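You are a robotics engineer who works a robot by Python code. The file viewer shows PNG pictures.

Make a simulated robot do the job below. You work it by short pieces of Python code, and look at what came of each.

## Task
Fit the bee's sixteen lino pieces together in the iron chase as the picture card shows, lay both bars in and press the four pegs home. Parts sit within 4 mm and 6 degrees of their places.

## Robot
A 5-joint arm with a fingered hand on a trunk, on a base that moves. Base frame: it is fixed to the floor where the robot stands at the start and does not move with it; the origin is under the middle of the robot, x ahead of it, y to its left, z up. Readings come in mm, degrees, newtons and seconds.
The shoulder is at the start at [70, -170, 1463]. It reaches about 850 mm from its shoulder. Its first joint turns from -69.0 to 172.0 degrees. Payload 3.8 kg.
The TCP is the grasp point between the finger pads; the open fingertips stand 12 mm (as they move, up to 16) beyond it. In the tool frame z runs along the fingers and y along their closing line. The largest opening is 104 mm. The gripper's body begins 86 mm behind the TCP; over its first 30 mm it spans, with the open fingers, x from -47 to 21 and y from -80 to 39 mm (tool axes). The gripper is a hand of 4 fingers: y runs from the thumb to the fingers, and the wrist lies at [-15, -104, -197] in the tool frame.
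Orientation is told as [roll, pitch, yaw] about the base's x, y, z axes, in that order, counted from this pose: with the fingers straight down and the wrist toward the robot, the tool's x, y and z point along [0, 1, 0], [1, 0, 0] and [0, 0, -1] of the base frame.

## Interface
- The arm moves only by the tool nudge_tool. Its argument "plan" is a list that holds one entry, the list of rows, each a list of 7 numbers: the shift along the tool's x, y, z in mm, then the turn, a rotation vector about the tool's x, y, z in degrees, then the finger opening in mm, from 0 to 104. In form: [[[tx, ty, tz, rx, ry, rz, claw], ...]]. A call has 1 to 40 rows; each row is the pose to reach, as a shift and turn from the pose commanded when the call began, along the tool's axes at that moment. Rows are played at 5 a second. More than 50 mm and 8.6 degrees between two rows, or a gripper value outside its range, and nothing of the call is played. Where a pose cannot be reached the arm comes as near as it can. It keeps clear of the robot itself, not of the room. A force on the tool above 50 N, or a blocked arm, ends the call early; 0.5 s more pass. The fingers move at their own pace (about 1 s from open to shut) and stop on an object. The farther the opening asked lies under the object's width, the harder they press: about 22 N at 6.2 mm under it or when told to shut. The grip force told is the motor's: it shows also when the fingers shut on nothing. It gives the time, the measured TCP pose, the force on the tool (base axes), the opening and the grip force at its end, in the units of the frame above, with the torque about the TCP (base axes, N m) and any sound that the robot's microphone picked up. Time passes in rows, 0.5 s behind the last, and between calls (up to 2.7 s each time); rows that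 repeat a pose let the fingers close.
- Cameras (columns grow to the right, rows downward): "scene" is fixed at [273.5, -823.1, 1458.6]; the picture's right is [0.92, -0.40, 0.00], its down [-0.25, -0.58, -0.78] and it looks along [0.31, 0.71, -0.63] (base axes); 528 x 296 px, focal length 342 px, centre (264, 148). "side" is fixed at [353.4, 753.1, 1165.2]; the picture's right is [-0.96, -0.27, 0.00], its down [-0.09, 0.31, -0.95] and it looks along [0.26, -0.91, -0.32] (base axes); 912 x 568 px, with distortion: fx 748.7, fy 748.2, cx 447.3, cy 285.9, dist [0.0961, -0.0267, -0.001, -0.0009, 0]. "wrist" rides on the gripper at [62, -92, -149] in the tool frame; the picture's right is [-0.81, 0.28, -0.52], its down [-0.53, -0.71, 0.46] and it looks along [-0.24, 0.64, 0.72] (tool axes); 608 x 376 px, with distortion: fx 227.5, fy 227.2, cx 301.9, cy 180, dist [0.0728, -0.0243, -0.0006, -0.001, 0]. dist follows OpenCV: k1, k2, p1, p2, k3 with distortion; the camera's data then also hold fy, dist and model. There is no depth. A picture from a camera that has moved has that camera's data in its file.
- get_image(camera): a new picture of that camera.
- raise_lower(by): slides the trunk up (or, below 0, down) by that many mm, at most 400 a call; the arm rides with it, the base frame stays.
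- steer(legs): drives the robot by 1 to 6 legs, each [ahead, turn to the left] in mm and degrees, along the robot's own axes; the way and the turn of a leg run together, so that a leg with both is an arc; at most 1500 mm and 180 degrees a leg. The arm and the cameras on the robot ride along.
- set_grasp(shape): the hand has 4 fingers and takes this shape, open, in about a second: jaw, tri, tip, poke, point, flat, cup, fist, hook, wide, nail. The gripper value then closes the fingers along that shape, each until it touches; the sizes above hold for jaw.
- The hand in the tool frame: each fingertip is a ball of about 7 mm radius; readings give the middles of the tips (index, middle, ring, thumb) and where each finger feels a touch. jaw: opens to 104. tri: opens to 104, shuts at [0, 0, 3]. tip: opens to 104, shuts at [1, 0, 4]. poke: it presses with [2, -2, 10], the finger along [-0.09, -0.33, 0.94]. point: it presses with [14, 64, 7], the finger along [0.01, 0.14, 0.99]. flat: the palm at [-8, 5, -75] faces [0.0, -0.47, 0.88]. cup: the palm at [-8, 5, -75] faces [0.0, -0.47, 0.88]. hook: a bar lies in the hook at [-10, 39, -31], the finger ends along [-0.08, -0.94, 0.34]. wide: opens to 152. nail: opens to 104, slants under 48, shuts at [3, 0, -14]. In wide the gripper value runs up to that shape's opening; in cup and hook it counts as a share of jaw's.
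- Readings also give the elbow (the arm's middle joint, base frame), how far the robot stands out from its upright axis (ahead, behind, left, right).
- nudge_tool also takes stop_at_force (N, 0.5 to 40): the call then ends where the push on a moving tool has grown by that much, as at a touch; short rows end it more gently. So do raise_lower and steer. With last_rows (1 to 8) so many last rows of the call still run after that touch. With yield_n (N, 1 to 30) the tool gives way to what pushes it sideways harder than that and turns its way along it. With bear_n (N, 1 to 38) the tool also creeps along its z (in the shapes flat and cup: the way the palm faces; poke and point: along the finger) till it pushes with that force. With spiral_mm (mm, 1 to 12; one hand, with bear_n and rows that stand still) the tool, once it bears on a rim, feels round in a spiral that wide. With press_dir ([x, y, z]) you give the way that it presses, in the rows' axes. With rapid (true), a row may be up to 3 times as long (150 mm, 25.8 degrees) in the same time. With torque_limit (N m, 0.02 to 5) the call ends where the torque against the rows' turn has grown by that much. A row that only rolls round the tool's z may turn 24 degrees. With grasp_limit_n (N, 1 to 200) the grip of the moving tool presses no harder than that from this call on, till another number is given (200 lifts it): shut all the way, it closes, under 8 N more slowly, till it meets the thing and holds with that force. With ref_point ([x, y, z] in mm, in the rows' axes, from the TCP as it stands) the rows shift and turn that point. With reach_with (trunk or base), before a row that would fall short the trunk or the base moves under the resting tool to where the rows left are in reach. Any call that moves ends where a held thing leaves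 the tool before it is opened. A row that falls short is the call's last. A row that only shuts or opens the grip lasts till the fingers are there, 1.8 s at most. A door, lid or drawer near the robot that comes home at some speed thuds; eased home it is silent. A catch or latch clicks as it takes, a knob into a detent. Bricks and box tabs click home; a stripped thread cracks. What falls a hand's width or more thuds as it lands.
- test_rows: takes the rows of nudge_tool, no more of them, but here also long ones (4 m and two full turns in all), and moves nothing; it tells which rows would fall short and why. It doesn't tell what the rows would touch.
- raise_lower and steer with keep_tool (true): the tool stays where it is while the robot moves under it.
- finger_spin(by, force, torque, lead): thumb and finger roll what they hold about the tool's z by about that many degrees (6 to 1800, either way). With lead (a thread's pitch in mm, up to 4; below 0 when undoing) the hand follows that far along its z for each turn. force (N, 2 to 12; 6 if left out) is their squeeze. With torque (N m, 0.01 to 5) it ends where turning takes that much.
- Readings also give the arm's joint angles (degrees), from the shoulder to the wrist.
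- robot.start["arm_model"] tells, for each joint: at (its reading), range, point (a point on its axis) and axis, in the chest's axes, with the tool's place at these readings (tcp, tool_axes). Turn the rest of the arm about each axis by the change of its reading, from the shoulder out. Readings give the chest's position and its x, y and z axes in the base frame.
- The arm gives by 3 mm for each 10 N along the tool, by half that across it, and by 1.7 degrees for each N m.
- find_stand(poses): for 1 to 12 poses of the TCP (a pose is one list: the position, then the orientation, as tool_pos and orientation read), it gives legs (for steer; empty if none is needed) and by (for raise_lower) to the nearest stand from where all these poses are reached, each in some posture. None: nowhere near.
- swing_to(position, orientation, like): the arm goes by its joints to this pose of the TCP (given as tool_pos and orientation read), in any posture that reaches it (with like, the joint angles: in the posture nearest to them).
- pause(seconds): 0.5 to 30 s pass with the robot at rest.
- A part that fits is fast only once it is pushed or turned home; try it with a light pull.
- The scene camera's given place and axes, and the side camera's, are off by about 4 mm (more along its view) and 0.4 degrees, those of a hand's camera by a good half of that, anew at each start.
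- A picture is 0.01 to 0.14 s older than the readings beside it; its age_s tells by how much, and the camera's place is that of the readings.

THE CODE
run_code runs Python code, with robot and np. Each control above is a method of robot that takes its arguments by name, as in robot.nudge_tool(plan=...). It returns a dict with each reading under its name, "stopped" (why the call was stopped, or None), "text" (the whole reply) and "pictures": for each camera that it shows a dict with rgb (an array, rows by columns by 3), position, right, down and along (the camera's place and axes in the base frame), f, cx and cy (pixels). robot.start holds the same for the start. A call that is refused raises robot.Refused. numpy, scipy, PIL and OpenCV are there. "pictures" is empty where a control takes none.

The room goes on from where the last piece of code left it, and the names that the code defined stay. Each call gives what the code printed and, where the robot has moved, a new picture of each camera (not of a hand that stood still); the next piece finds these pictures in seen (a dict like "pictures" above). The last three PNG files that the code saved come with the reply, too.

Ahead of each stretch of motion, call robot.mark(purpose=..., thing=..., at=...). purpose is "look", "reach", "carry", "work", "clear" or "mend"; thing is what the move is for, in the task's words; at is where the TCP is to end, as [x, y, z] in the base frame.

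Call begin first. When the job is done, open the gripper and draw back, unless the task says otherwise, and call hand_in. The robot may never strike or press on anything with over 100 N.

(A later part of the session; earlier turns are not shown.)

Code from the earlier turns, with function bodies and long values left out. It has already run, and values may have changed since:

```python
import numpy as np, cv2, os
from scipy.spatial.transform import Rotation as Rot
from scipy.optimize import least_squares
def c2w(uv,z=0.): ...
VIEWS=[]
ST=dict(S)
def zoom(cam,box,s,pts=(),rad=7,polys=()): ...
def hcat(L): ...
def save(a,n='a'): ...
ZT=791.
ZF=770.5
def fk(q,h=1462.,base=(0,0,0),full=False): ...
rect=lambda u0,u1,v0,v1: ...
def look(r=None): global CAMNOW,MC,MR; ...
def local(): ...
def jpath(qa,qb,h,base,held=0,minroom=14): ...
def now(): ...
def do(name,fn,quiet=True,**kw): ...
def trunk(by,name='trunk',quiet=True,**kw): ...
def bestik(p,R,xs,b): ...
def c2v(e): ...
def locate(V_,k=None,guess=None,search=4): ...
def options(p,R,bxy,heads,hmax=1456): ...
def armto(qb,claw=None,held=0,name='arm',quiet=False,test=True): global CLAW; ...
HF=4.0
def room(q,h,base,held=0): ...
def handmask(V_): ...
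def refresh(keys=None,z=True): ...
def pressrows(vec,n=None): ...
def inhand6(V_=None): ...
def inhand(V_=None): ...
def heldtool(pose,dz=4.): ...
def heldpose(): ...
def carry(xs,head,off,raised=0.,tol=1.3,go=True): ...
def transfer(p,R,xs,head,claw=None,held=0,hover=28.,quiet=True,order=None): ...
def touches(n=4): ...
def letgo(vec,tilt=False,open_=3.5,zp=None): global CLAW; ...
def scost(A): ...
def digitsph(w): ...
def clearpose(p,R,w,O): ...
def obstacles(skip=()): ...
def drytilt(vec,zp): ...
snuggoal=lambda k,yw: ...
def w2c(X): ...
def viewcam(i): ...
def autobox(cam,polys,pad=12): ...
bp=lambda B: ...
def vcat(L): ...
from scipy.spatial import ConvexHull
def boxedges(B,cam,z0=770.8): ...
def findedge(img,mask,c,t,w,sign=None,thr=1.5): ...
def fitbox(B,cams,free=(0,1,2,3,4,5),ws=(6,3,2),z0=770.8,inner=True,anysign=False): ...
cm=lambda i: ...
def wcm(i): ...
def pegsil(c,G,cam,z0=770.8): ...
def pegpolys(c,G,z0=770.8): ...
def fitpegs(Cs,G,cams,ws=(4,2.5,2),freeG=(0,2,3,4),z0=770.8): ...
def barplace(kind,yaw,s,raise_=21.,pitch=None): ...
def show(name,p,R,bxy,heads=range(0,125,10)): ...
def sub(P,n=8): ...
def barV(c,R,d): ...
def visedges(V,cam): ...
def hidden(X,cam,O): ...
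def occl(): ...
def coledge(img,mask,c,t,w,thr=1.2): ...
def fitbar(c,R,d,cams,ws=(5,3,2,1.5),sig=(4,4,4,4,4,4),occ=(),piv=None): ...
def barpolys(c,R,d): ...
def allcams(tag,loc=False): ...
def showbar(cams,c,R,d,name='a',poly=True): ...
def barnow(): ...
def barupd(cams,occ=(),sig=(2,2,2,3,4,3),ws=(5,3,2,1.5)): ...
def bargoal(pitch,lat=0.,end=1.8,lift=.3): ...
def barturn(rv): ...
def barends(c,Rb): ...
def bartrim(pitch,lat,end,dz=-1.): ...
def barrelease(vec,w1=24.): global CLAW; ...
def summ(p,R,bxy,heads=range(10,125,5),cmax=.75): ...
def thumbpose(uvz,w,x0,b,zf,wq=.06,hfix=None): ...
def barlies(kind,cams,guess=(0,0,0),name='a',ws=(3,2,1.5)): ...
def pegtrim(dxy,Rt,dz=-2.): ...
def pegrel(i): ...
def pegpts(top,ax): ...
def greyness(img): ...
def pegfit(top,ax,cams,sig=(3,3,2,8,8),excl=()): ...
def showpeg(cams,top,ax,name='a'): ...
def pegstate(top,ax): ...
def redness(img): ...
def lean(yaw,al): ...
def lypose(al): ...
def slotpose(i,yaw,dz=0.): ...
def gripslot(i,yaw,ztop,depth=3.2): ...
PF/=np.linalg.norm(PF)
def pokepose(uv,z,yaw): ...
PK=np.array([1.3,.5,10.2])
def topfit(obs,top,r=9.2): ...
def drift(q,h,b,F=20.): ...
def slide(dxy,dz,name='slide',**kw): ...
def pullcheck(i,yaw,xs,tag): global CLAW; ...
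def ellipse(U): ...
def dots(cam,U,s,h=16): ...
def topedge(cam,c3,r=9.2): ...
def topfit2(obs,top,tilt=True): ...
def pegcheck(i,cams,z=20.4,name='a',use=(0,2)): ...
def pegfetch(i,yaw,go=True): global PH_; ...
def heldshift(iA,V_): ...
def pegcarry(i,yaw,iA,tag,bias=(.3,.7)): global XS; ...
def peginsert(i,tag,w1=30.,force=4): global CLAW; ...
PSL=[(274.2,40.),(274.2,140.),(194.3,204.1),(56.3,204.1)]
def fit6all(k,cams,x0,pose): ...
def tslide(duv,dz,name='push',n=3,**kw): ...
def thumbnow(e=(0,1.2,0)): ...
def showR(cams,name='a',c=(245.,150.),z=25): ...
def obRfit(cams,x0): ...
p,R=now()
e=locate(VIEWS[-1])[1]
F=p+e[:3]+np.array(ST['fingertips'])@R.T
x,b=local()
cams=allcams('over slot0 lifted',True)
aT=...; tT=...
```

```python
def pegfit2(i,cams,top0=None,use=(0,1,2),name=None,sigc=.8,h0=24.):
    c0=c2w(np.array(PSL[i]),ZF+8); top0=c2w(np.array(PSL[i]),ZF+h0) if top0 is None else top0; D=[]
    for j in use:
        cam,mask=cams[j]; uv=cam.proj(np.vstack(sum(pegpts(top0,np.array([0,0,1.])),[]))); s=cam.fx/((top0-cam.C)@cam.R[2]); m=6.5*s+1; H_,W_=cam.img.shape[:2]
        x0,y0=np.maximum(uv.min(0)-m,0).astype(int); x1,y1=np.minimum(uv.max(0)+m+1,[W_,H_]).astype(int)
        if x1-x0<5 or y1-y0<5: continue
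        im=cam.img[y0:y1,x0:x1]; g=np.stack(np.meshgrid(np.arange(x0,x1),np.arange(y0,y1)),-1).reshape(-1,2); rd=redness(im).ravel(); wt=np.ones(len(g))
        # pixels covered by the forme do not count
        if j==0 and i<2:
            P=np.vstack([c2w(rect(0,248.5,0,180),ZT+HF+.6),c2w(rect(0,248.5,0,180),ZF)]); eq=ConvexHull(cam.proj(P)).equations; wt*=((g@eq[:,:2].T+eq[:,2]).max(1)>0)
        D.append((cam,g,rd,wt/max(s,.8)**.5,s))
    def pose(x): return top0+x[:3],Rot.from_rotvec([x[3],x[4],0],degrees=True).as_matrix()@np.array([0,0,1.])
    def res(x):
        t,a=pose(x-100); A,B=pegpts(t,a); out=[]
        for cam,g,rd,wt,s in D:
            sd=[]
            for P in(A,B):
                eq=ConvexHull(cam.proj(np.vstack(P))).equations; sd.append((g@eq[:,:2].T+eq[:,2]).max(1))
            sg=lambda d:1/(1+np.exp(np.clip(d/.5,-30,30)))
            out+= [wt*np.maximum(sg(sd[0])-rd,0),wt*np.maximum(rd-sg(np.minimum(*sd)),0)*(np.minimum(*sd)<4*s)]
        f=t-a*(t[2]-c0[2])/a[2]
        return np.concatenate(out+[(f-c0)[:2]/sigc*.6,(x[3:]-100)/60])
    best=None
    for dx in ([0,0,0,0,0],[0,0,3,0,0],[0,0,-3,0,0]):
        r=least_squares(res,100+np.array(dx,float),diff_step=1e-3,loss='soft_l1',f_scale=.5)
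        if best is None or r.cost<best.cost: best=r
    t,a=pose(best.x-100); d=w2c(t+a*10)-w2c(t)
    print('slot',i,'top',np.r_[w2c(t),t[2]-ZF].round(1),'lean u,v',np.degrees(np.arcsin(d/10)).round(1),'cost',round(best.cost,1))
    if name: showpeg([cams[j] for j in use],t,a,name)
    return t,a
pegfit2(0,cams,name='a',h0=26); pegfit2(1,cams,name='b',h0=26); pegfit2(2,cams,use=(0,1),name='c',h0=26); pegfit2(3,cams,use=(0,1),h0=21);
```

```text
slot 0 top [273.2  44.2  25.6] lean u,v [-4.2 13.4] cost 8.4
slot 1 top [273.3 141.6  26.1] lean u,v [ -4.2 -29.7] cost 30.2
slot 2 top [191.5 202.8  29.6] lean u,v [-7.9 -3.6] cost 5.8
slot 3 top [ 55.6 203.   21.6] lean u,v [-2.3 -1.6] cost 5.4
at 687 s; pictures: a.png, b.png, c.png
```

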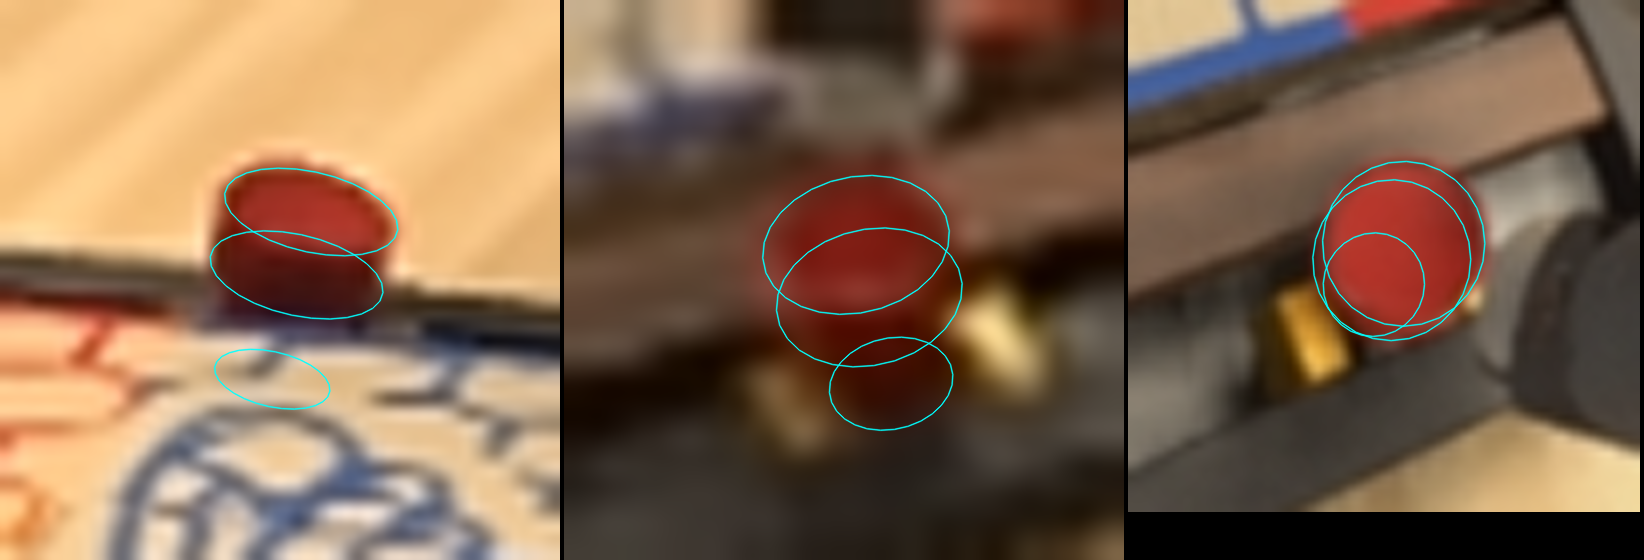

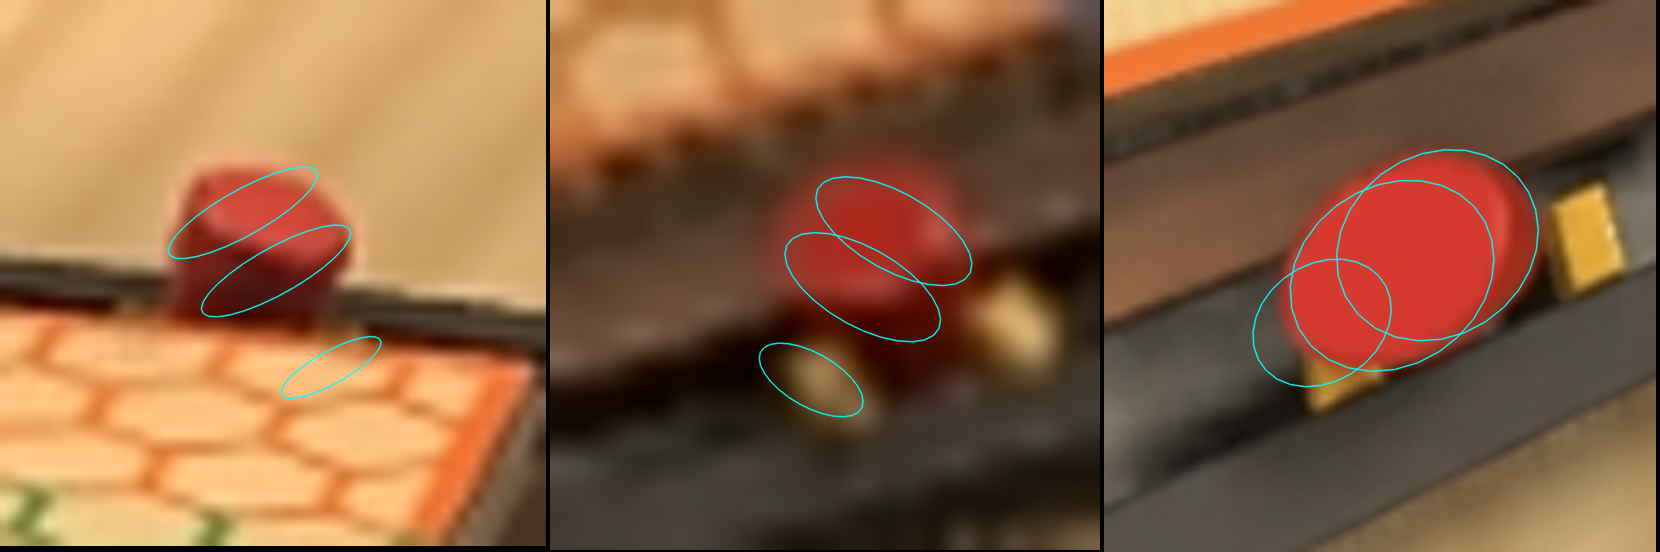

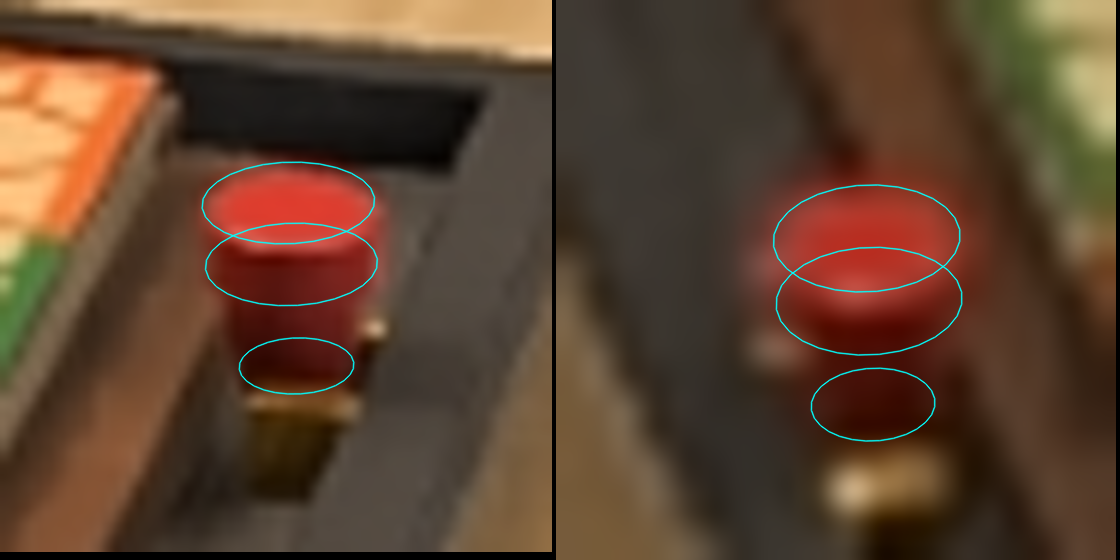

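```python
pp,Rp=pokepose((273.3,41),ZF+27,62)
robot.mark(purpose='reach',thing='the far right red peg',at=pp.round().tolist())
do('shape',robot.set_grasp,False,shape='poke'); CLAW=0.
FT=np.array(ST['fingertips']); print(FT, PK, PF)
def pokeball(uv,z,yaw):
    R=pokepose(uv,z,yaw)[1]; return c2w(np.array(uv,float),z+7)-R@FT[0],R
x,b=local()
pp,Rp=pokeball((273.3,41),ZF+27,62); xs=options(pp,Rp,b[:2],[b[2]],1480)[0]; xs=bestik(pp-[-.3,1.3,0],Rp,xs,b); print(x.round(1),xs.round(1))
Q,info=jpath(x[:5],xs[:5],x[5],b,0); print(info,[round(fk(q,x[5],b)[0][2]) for q in Q])
```

```text
shape t 688.7 p [ 638.2 -244.9  842.3] o [-0.   0.1 42. ] F [-0.4, 0.5, 0.0] w 0.0 0.0 res [ 0.1 -0.5 -1.3]  
[[  2.8   5.5   6.1]
 [ -9.4  -3.3 -40.7]
 [-24.8  -6.7 -51.3]
 [  9.5   0.9 -39.3]] [ 1.3  0.5 10.2] [-0.09 -0.33  0.94]
[ -41.7   50.1   70.4   -3.5   72.6 1451.8] [ -28.2   42.1   34.6   48.2   51.3 1425.8]
{'room': 13, 'tilt': 20, 'length': 18, 'rows': 8} [842, 840, 838, 837, 837, 837, 838, 838]
at 689 s; pictures: scene, wrist, side
```

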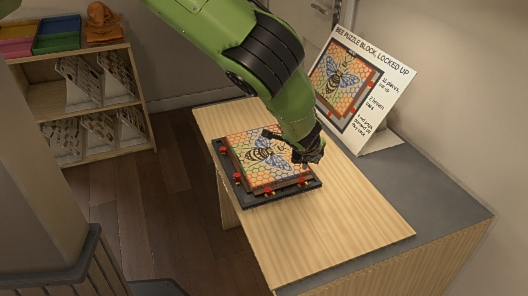

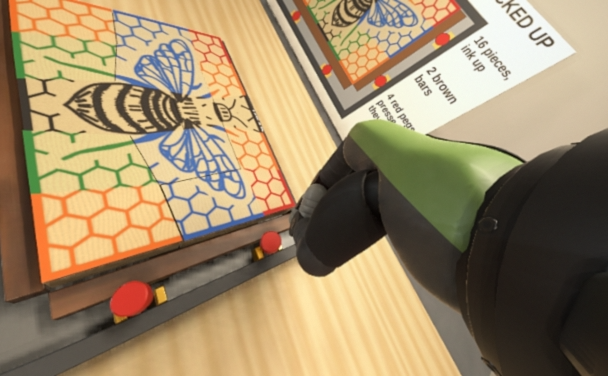

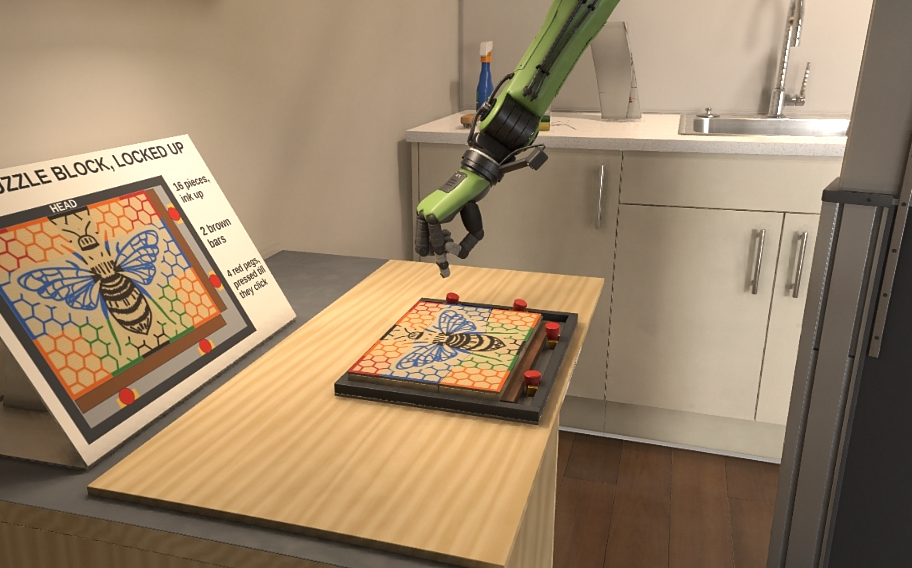

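```python
for i,V_ in enumerate(VIEWS[-140:]):
    st=V_.get('st')
    if V_['name']=='wrist' and st and st.get('gripper_width',9)<0.5: print(len(VIEWS)-140+i,V_['tag'],st['t'],st['fingertips'][0],st.get('touch'),st['wrist_force'])
print(look(robot.get_image(camera='wrist')) , ST['fingertips'])
```

```text
251 fallen peg 568.6 [1.6, 7.3, 4.6] None [0.2, 0.1, 0.2]
283 peg proud 601.1 [1.3, 3.9, 3.7] None [-0.2, -0.1, 0.2]
286 finger over peg 603.7 [3.1, -0.2, 2.5] None [0.0, 0.4, 0.6]
289 uprighted 606.4 [1.9, 3.4, 4.0] [[-3.2, 3.5, 9.2], None, None, None] [-1.6, 0.0, 5.0]
292 pressed 607.8 [3.3, -2.1, 2.3] [[-0.4, -2.7, 7.6], None, None, None] [2.0, 1.1, 8.6]
None [[2.8, 5.5, 6.1], [-9.4, -3.3, -40.7], [-24.8, -6.7, -51.3], [9.5, 0.9, -39.3]]
at 689 s; pictures: none, as the robot has not moved
```

```python
FT[0]=[3.1,-.2,2.5]
def ballnow(e=(0,1.2,.6)):
    p,R=now(); f=p+np.array(e)+R@np.array(ST['fingertips'])[0]; return np.r_[w2c(f),f[2]-ZF].round(1)
def pokego(uv,z,yaw,hover=7.,bias=(-.3,1.3,0)):
    x,b=local(); pp,Rp=pokeball(uv,z,yaw); xs=options(pp,Rp,b[:2],[b[2]],1480)[0]; xs=bestik(pp-bias,Rp,xs,b)
    for hT in np.arange(x[5],1486,2.):
        Q,info=jpath(x[:5],xs[:5],hT,b,0); zs=[(lambda p,R:(p+R@FT[0])[2]-7)(*fk(q,hT,b)) for q in Q]
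        if min(zs)>ZF+38 and hT>xs[5]+hover+2: break
    print('up',round(hT-x[5],1),info,np.round(np.array(zs)-ZF))
    if hT>x[5]+1: trunk(hT-x[5],'up',True)
    armto(xs[:5],None,0,test=True)
    dz=z+hover-(ballnow()[2]-7+ZF)
    if dz<-4: trunk(dz,'down',True)
    cams=allcams('poke hover',True); e=locate(VIEWS[-1])[1]; print('bias',e.round(1),'ball',ballnow(e[:3]),ST['fingertips'][0]); return cams,e
def showpoke(cams,i,e,name='a'):
    p,R=now(); f=p+e[:3]+R@np.array(ST['fingertips'])[0]; ims=[]; c3=c2w(np.array(PSL[i]),ZF+26)
    for cam,_ in cams:
        c=cam.proj(c3); h=int(32*cam.fx/((c3-cam.C)@cam.R[2])); ims.append(zoom(cam,(c[0]-h,c[1]-h,c[0]+h,c[1]+h),max(1,int(260/h)),pts=[f]))
    save(hcat(ims),name)
cams,e=pokego((273.5,41),ZF+27.5,62); showpoke(cams,0,e)
```

```text
up 0.0 {'room': 15, 'tilt': 20, 'length': 15, 'rows': 8} [58. 56. 55. 54. 54. 55. 56. 57.]
arm t 691.3 {'room': 15, 'tilt': 20, 'length': 15, 'rows': 8} 8 dq 0.3
bias [-0.7  0.8  0.5  0.2 -0.1  0. ] ball [273.2  39.7  41.1] [2.7, 1.5, 3.1]
at 692 s; pictures: scene, wrist, side, a.png
```

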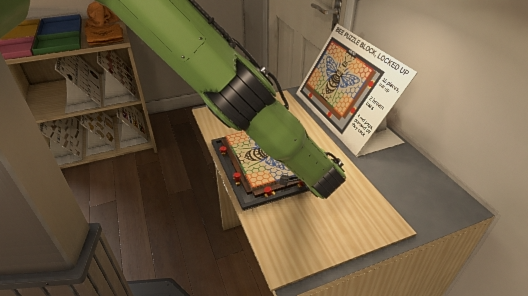

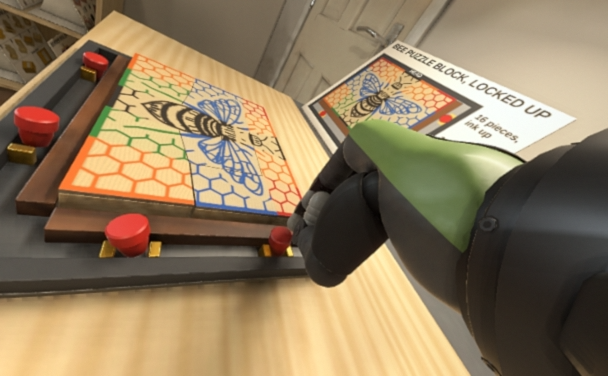

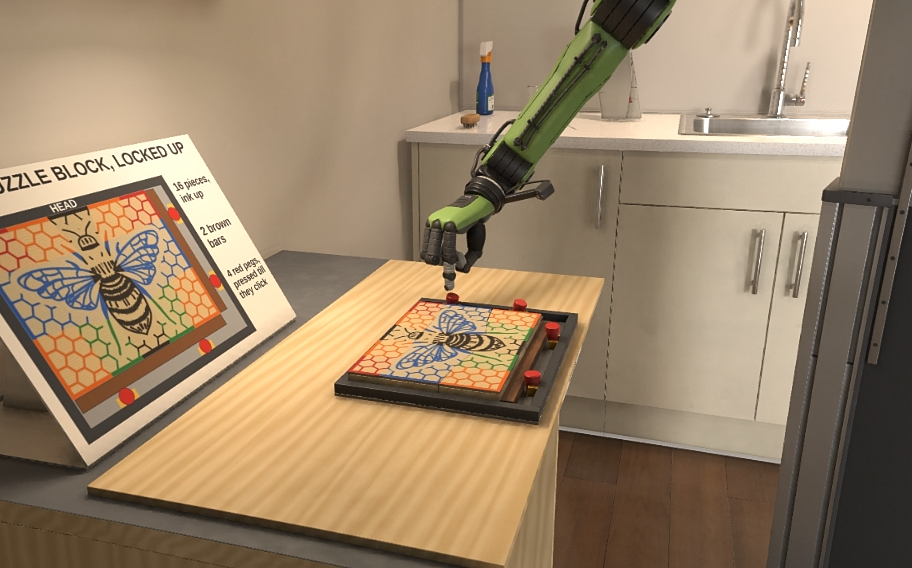

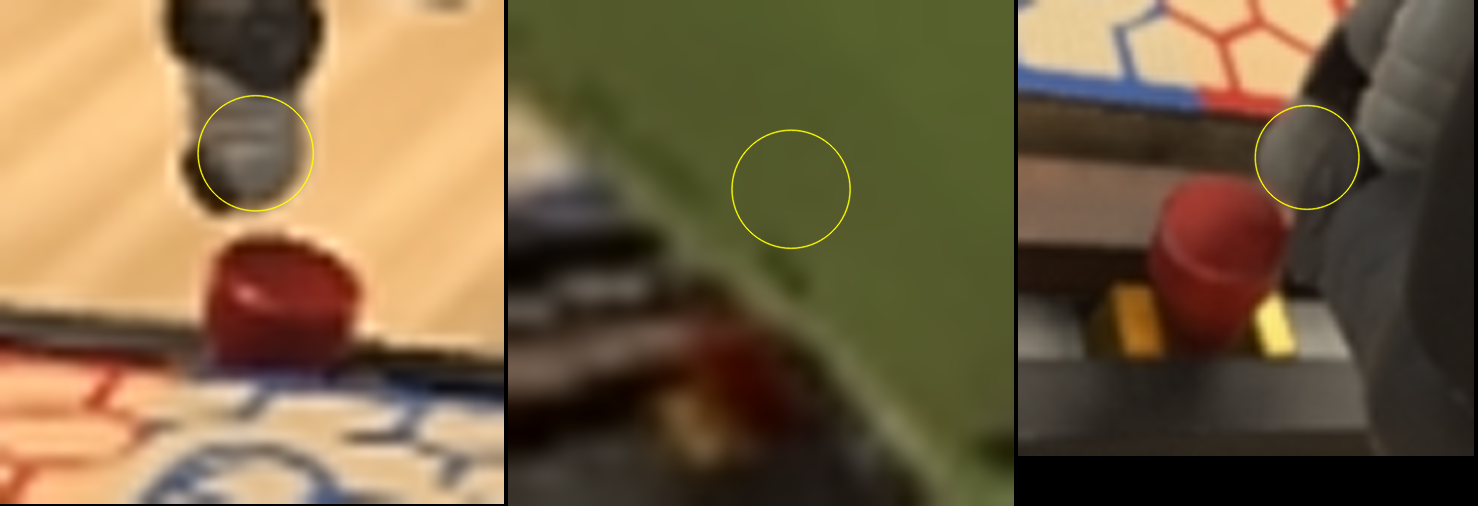

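```python
robot.mark(purpose='work',thing='press the far right red peg home',at=(now()[0]-[0,0,14]).round().tolist())
trunk(-14,'press1',False,stop_at_force=8)
cams=allcams('slot0 press1',True); e=locate(VIEWS[-1])[1]; print('ball',ballnow(e[:3]),ST['fingertips'][0],ST.get('touch')); showpoke(cams,0,e)
```

```text
press1 t 694.1 p [ 640.4 -244.3  807.5] o [  5.4 -19.8  61.3] F [-0.3, 1.5, 2.8] w 0.0 0.1 res [ 0.3  0.  -0.3] STOP the force on the tool changed by as much as was asked; the commanded pose is now the measured one 
ball [269.6  37.2  31.6] [2.7, 1.5, 3.1] [[0.6, -2.2, 7.0], None, None, None]
at 694 s; pictures: scene, wrist, side, a.png
```

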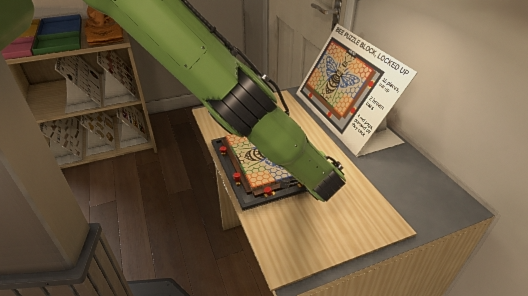

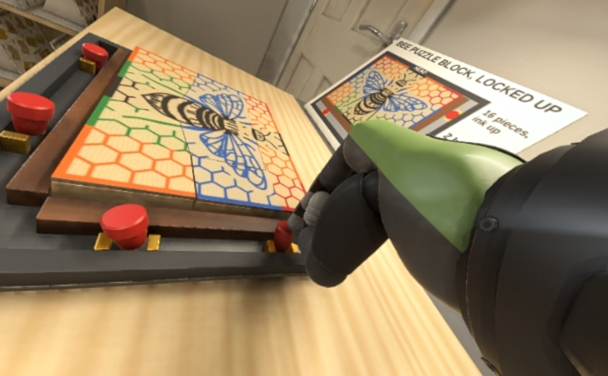

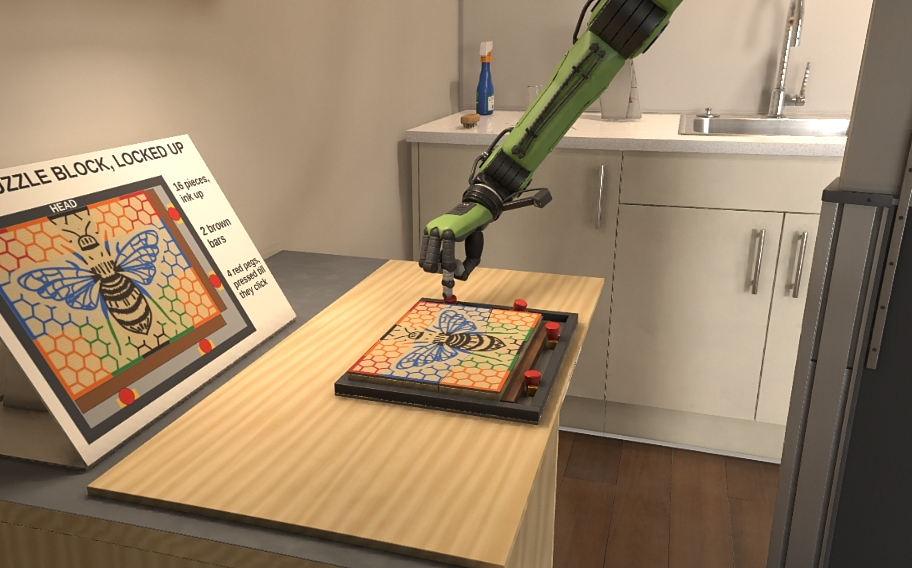

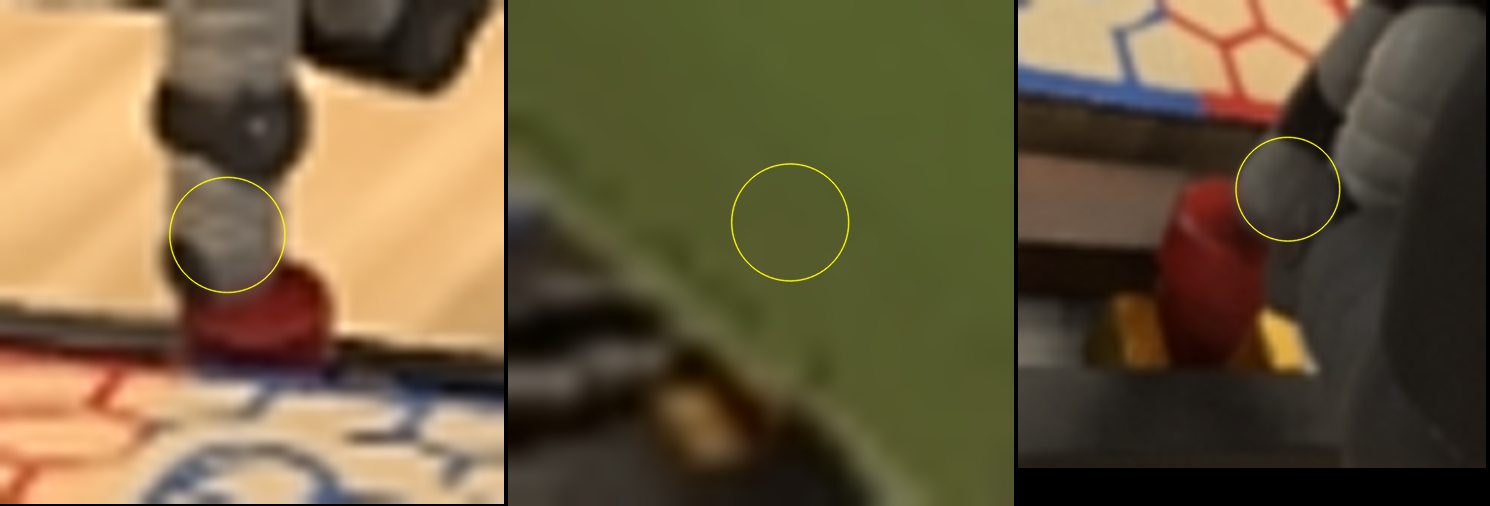

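```python
print([ (V_['tag'],V_['st']['tool_pos'],V_['st']['orientation'],V_['st'].get('joints')) for V_ in (VIEWS[-4],VIEWS[-1])] if 'tool_pos' in VIEWS[-1]['st'] else VIEWS[-1]['st'].keys())
print(e.round(1))
top=c2w(np.array([270.8,40.]),ZF+24.5); 
for lu in (-12,):
    ax=np.r_[c2v(np.array([np.sin(np.radians(lu)),0.]))[:2],np.cos(np.radians(lu))]; showpeg(cams,top,ax,'a')
```

```text
[('poke hover', [638.6, -248.1, 817.5], [5.3, -19.6, 60.9], None), ('slot0 press1', [640.9, -244.2, 807.3], [5.5, -19.8, 61.3], None)]
[0.  0.6 1.  0.1 0.1 0.1]
at 694 s; pictures: a.png
```

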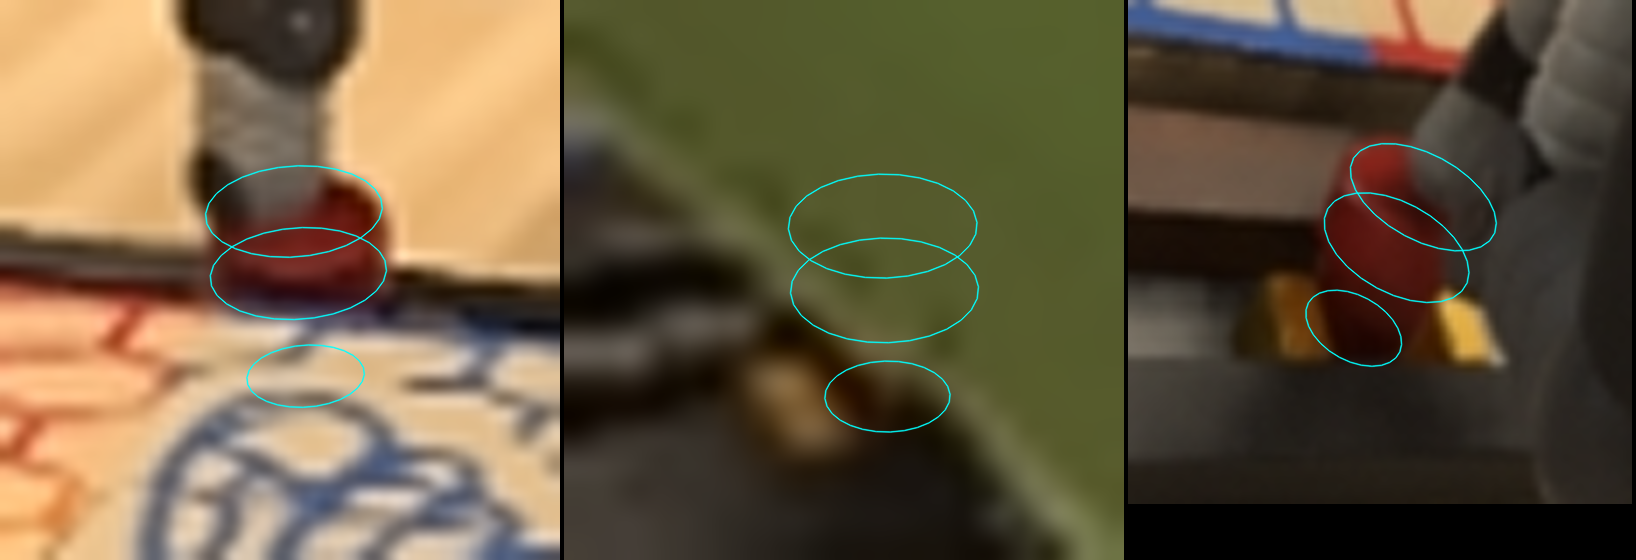

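```python
PK=np.array([2.7,1.5,3.1])+7*np.array(PF)/np.linalg.norm(PF)*0+0  if False else PK
slide(c2v(np.array([5.5,1.5]))[:2],-2.0,'upright')
cams=allcams('slot0 upright',True); e=locate(VIEWS[-1])[1]; print('ball',ballnow(e[:3]),ST['fingertips'][0],ST.get('touch'))
showpeg(cams,c2w(np.array(PSL[0]),ZF+24.),np.array([0,0,1.]),'a')
```

```text
upright t 695.1 p [ 638.7 -249.1  806.2] o [  5.4 -20.   61.2] F [1.6, 3.4, 6.9] w 0.0 0.0 res [ 0.2 -0.   0.2]  
ball [276.1  39.5  30.3] [2.2, -0.6, 2.8] [[0.0, 0.4, 7.7], None, None, None]
at 695 s; pictures: scene, wrist, side, a.png
```

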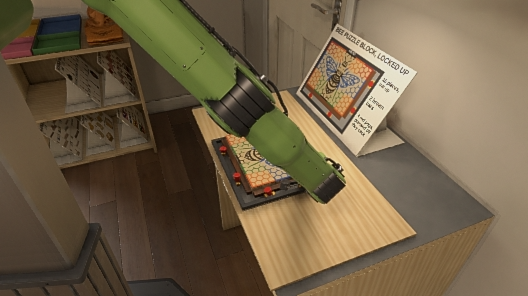

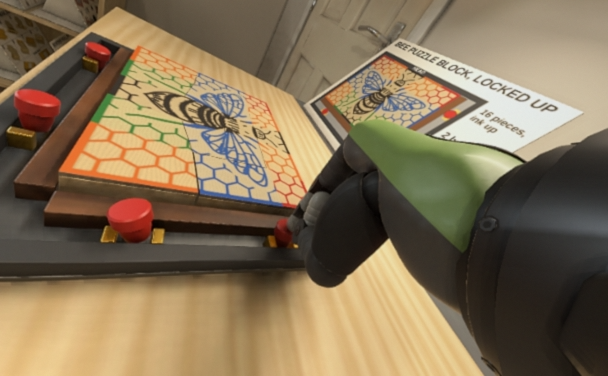

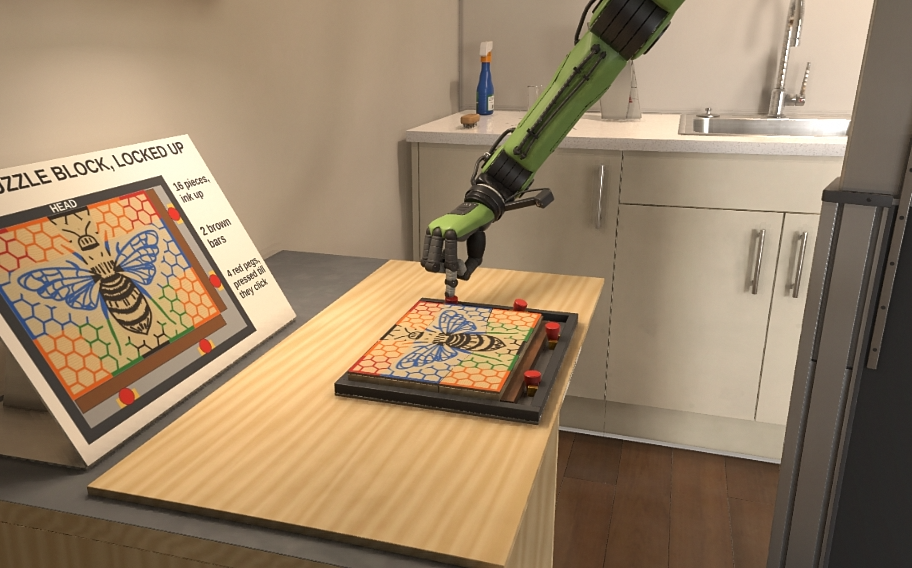

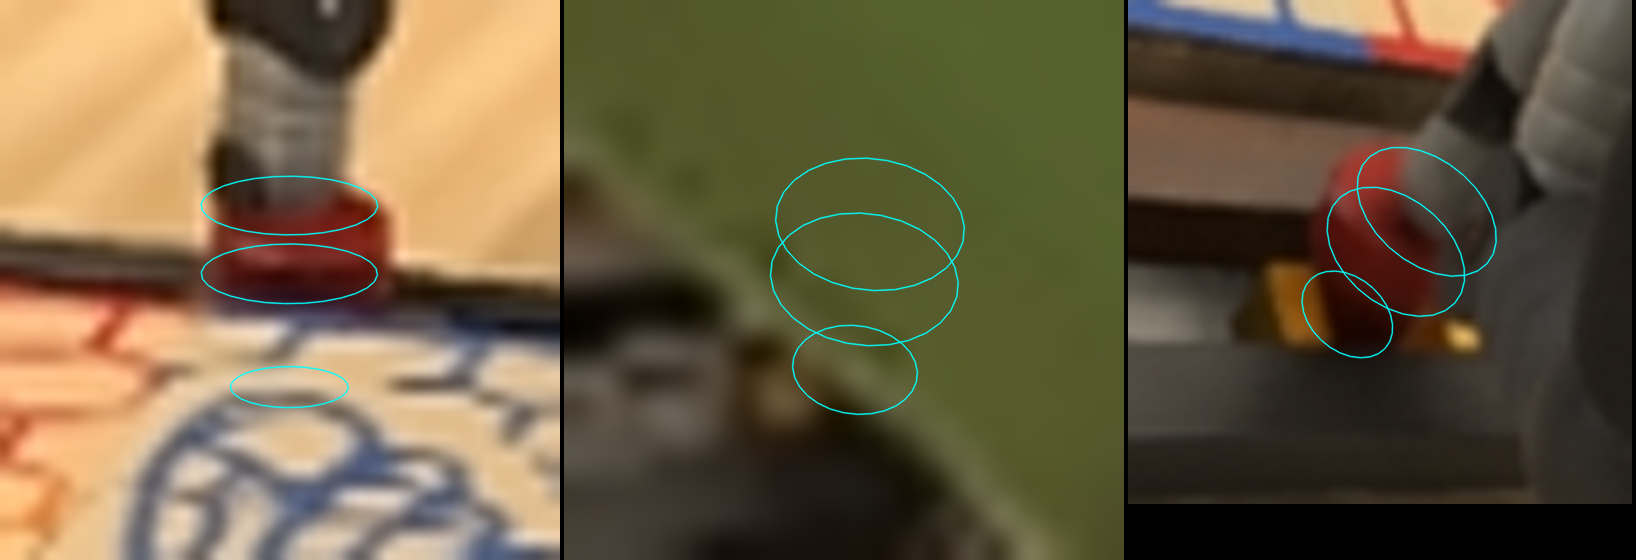

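```python
trunk(-11,'press2',False,stop_at_force=21)
cams=allcams('slot0 pressed',True); e=locate(VIEWS[-1])[1]; print('ball',ballnow(e[:3]),ST['fingertips'][0],ST.get('touch'))
showpeg(cams,c2w(np.array(PSL[0]),ZF+20.6),np.array([0,0,1.]),'a')
```

```text
press2 t 696.2 p [ 641.3 -250.4  800.5] o [  5.1 -20.3  61.1] F [1.9, -0.8, 24.6] w 0.0 0.0 res [-2.8 -0.3  0.7]  {'heard': 'snap'}
ball [277.2  37.7  23.7] [2.2, -0.6, 2.8] [[4.0, 2.8, 9.1], None, None, None]
at 696 s; pictures: scene, wrist, side, a.png
```

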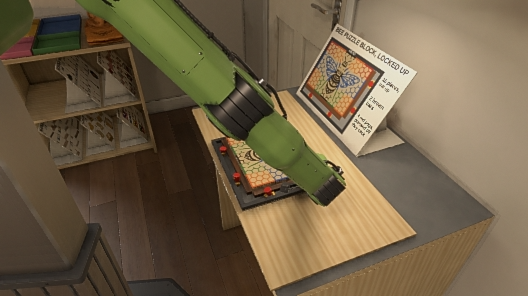

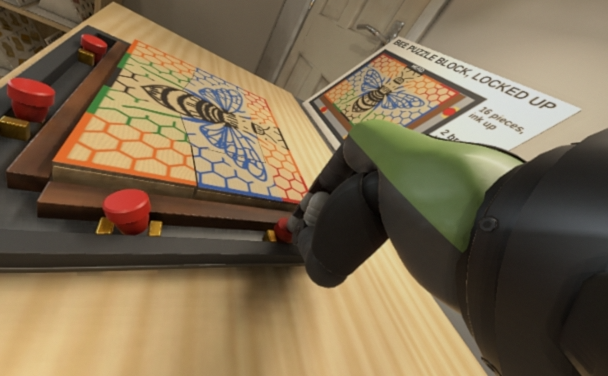

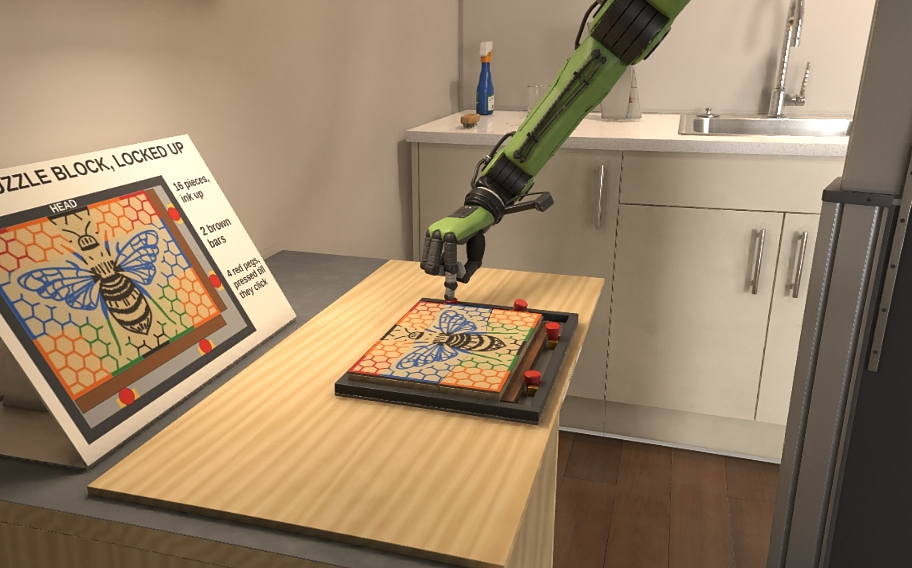

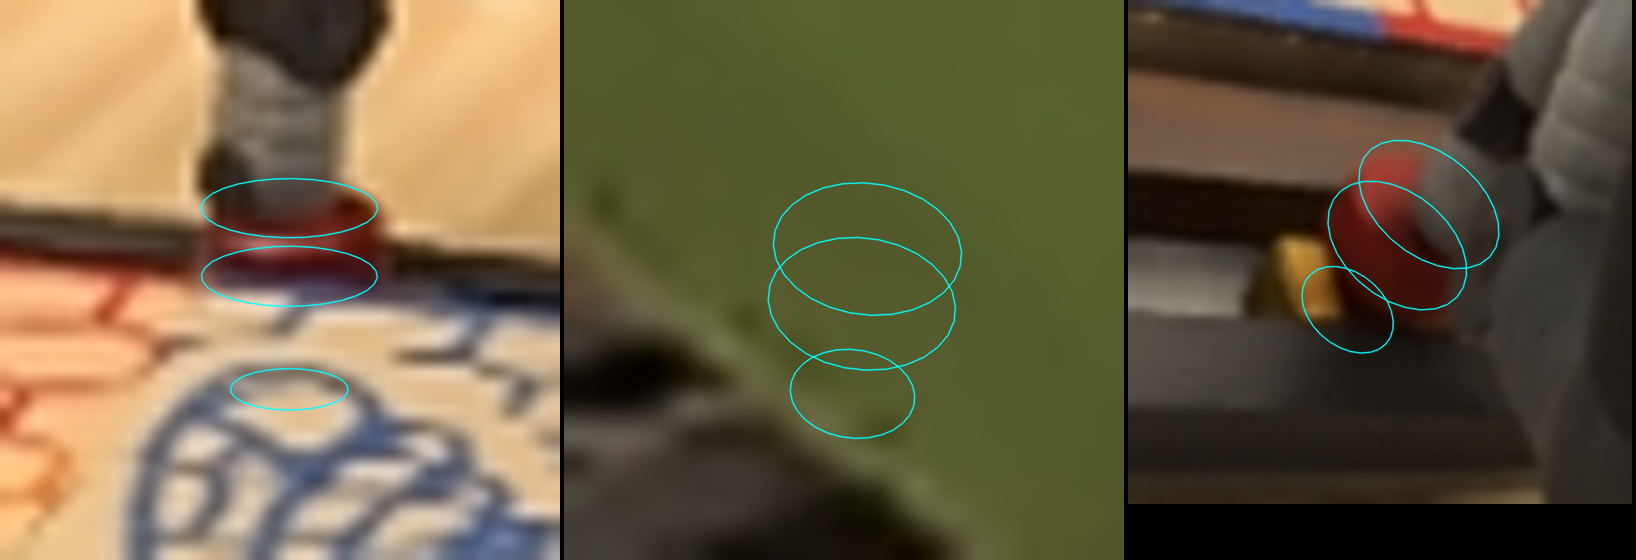

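```python
pp,Rp=pokeball((275.,142.),ZF+28,75)
robot.mark(purpose='reach',thing='the near right red peg',at=pp.round().tolist())
FT[0]=[2.6,0.3,2.8]
x,b=local(); xs=options(pp,Rp,b[:2],[b[2]],1480)[0]; print(x.round(1),xs.round(1))
trunk(max(30.,xs[5]+14-x[5]),'up',False)
cams,e=pokego((275.,142.),ZF+28.5,75); showpoke(cams,1,e)
pegfit2(0,cams,use=(0,2),name='b',h0=20.5)
```

```text
[ -27.    42.4   32.8   49.4   51.2 1410. ] [ -40.8   40.1   55.    44.3   41.9 1426.2   72.1    0.2]
up t 697.3 p [ 637.5 -251.2  823.9] o [  5.2 -19.6  60.7] F [0.7, -0.2, -0.7] w 0.0 0.0 res [ 1.3 -0.4 -1.4]  
up 0.0 {'room': -1, 'tilt': 20, 'length': 141, 'rows': 8} [45. 56. 66. 74. 76. 62. 48. 40.]
arm t 699.8 {'room': -1, 'tilt': 20, 'length': 141, 'rows': 8} 8 dq 0.2
bias [ 0.7  0.8  0.8  0.  -0.  -0. ] ball [275.4 141.5  43. ] [3.4, 0.4, 2.7]
slot 0 top [277.  38.  21.] lean u,v [  9.2 -15.2] cost 19.6
at 700 s; pictures: scene, wrist, side, a.png, b.png
```

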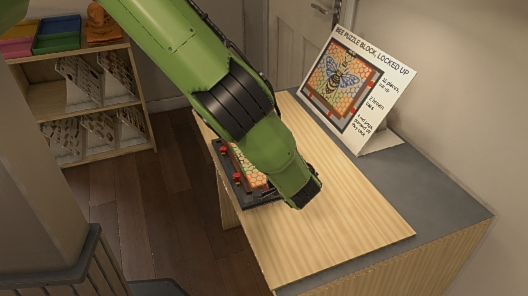

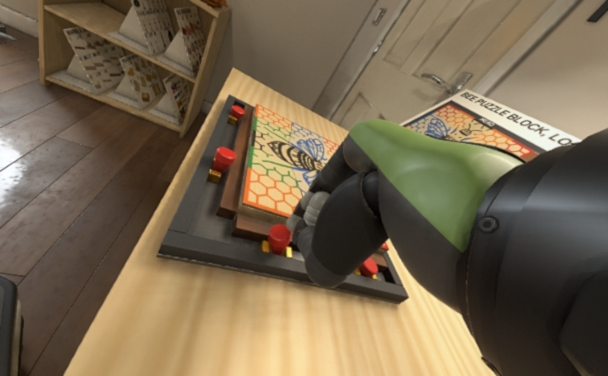

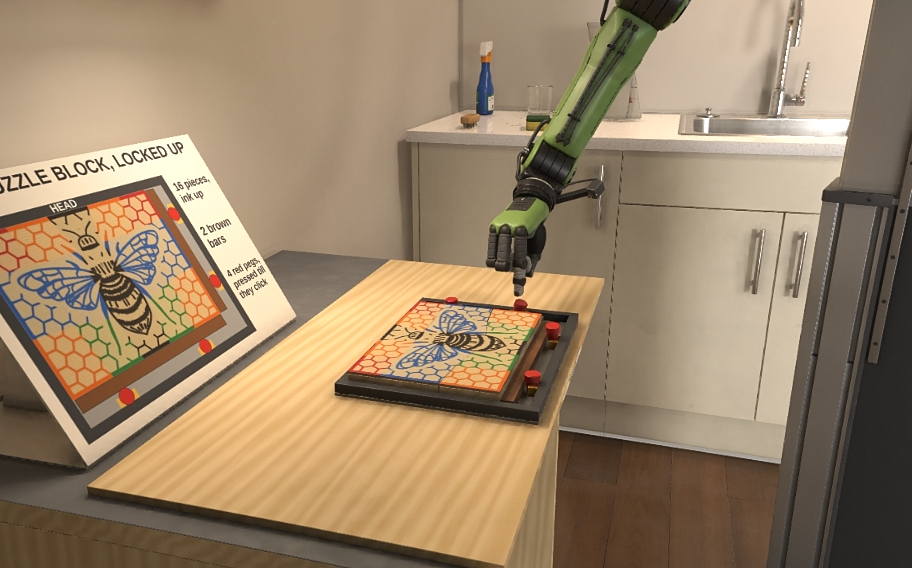

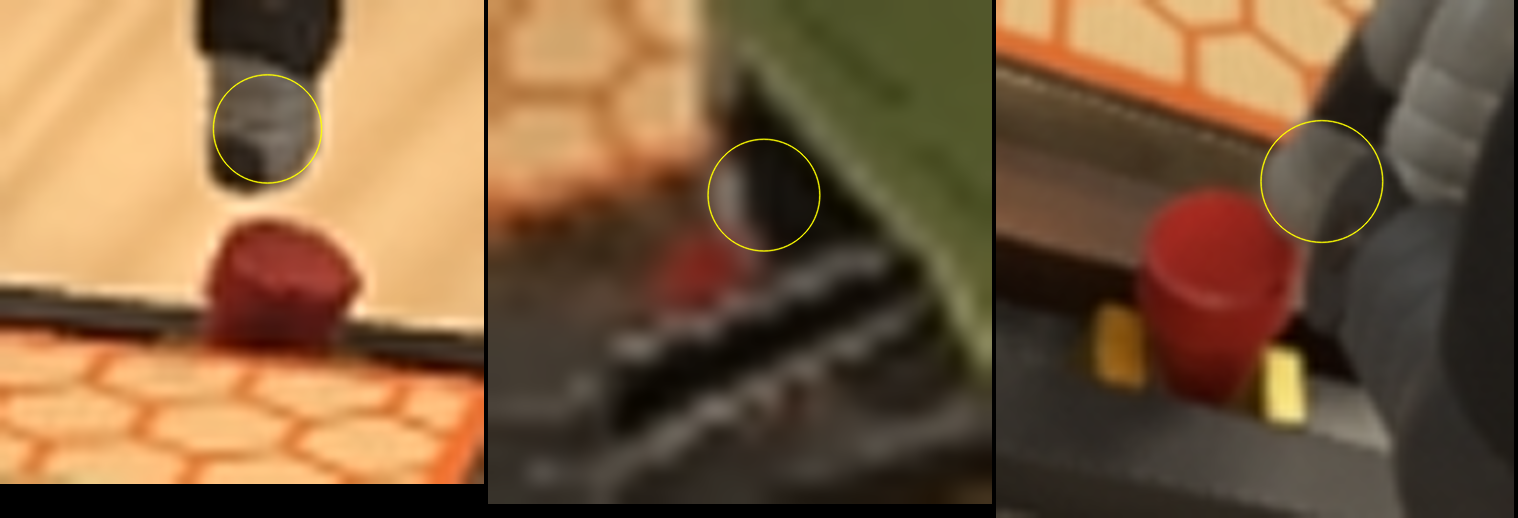

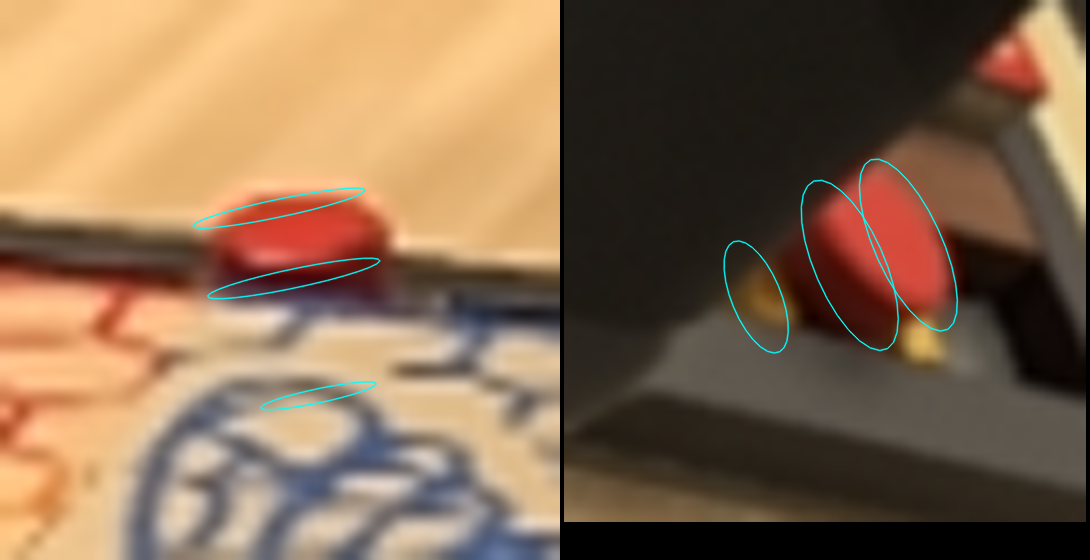

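```python
robot.mark(purpose='work',thing='press the near right red peg home',at=(now()[0]-[0,0,18]).round().tolist())
trunk(-12,'press1',False,stop_at_force=14)
cams=allcams('slot1 press1',True); e=locate(VIEWS[-1])[1]; print('ball',ballnow(e[:3]),ST['fingertips'][0],ST.get('touch'))
showpeg(cams,c2w(np.array(PSL[1]),ZF+25.),np.array([0,0,1.]),'a')
```

```text
press1 t 702.0 p [ 536.6 -245.8  807.9] o [  5.4 -19.5  74.4] F [0.5, 2.4, 6.9] w 0.0 0.1 res [-1.   0.6 -0.2]  
ball [271.3 139.4  32.1] [1.5, 3.3, 4.0] [[0.1, 1.2, 9.0], None, None, None]
at 702 s; pictures: scene, wrist, side, a.png
```

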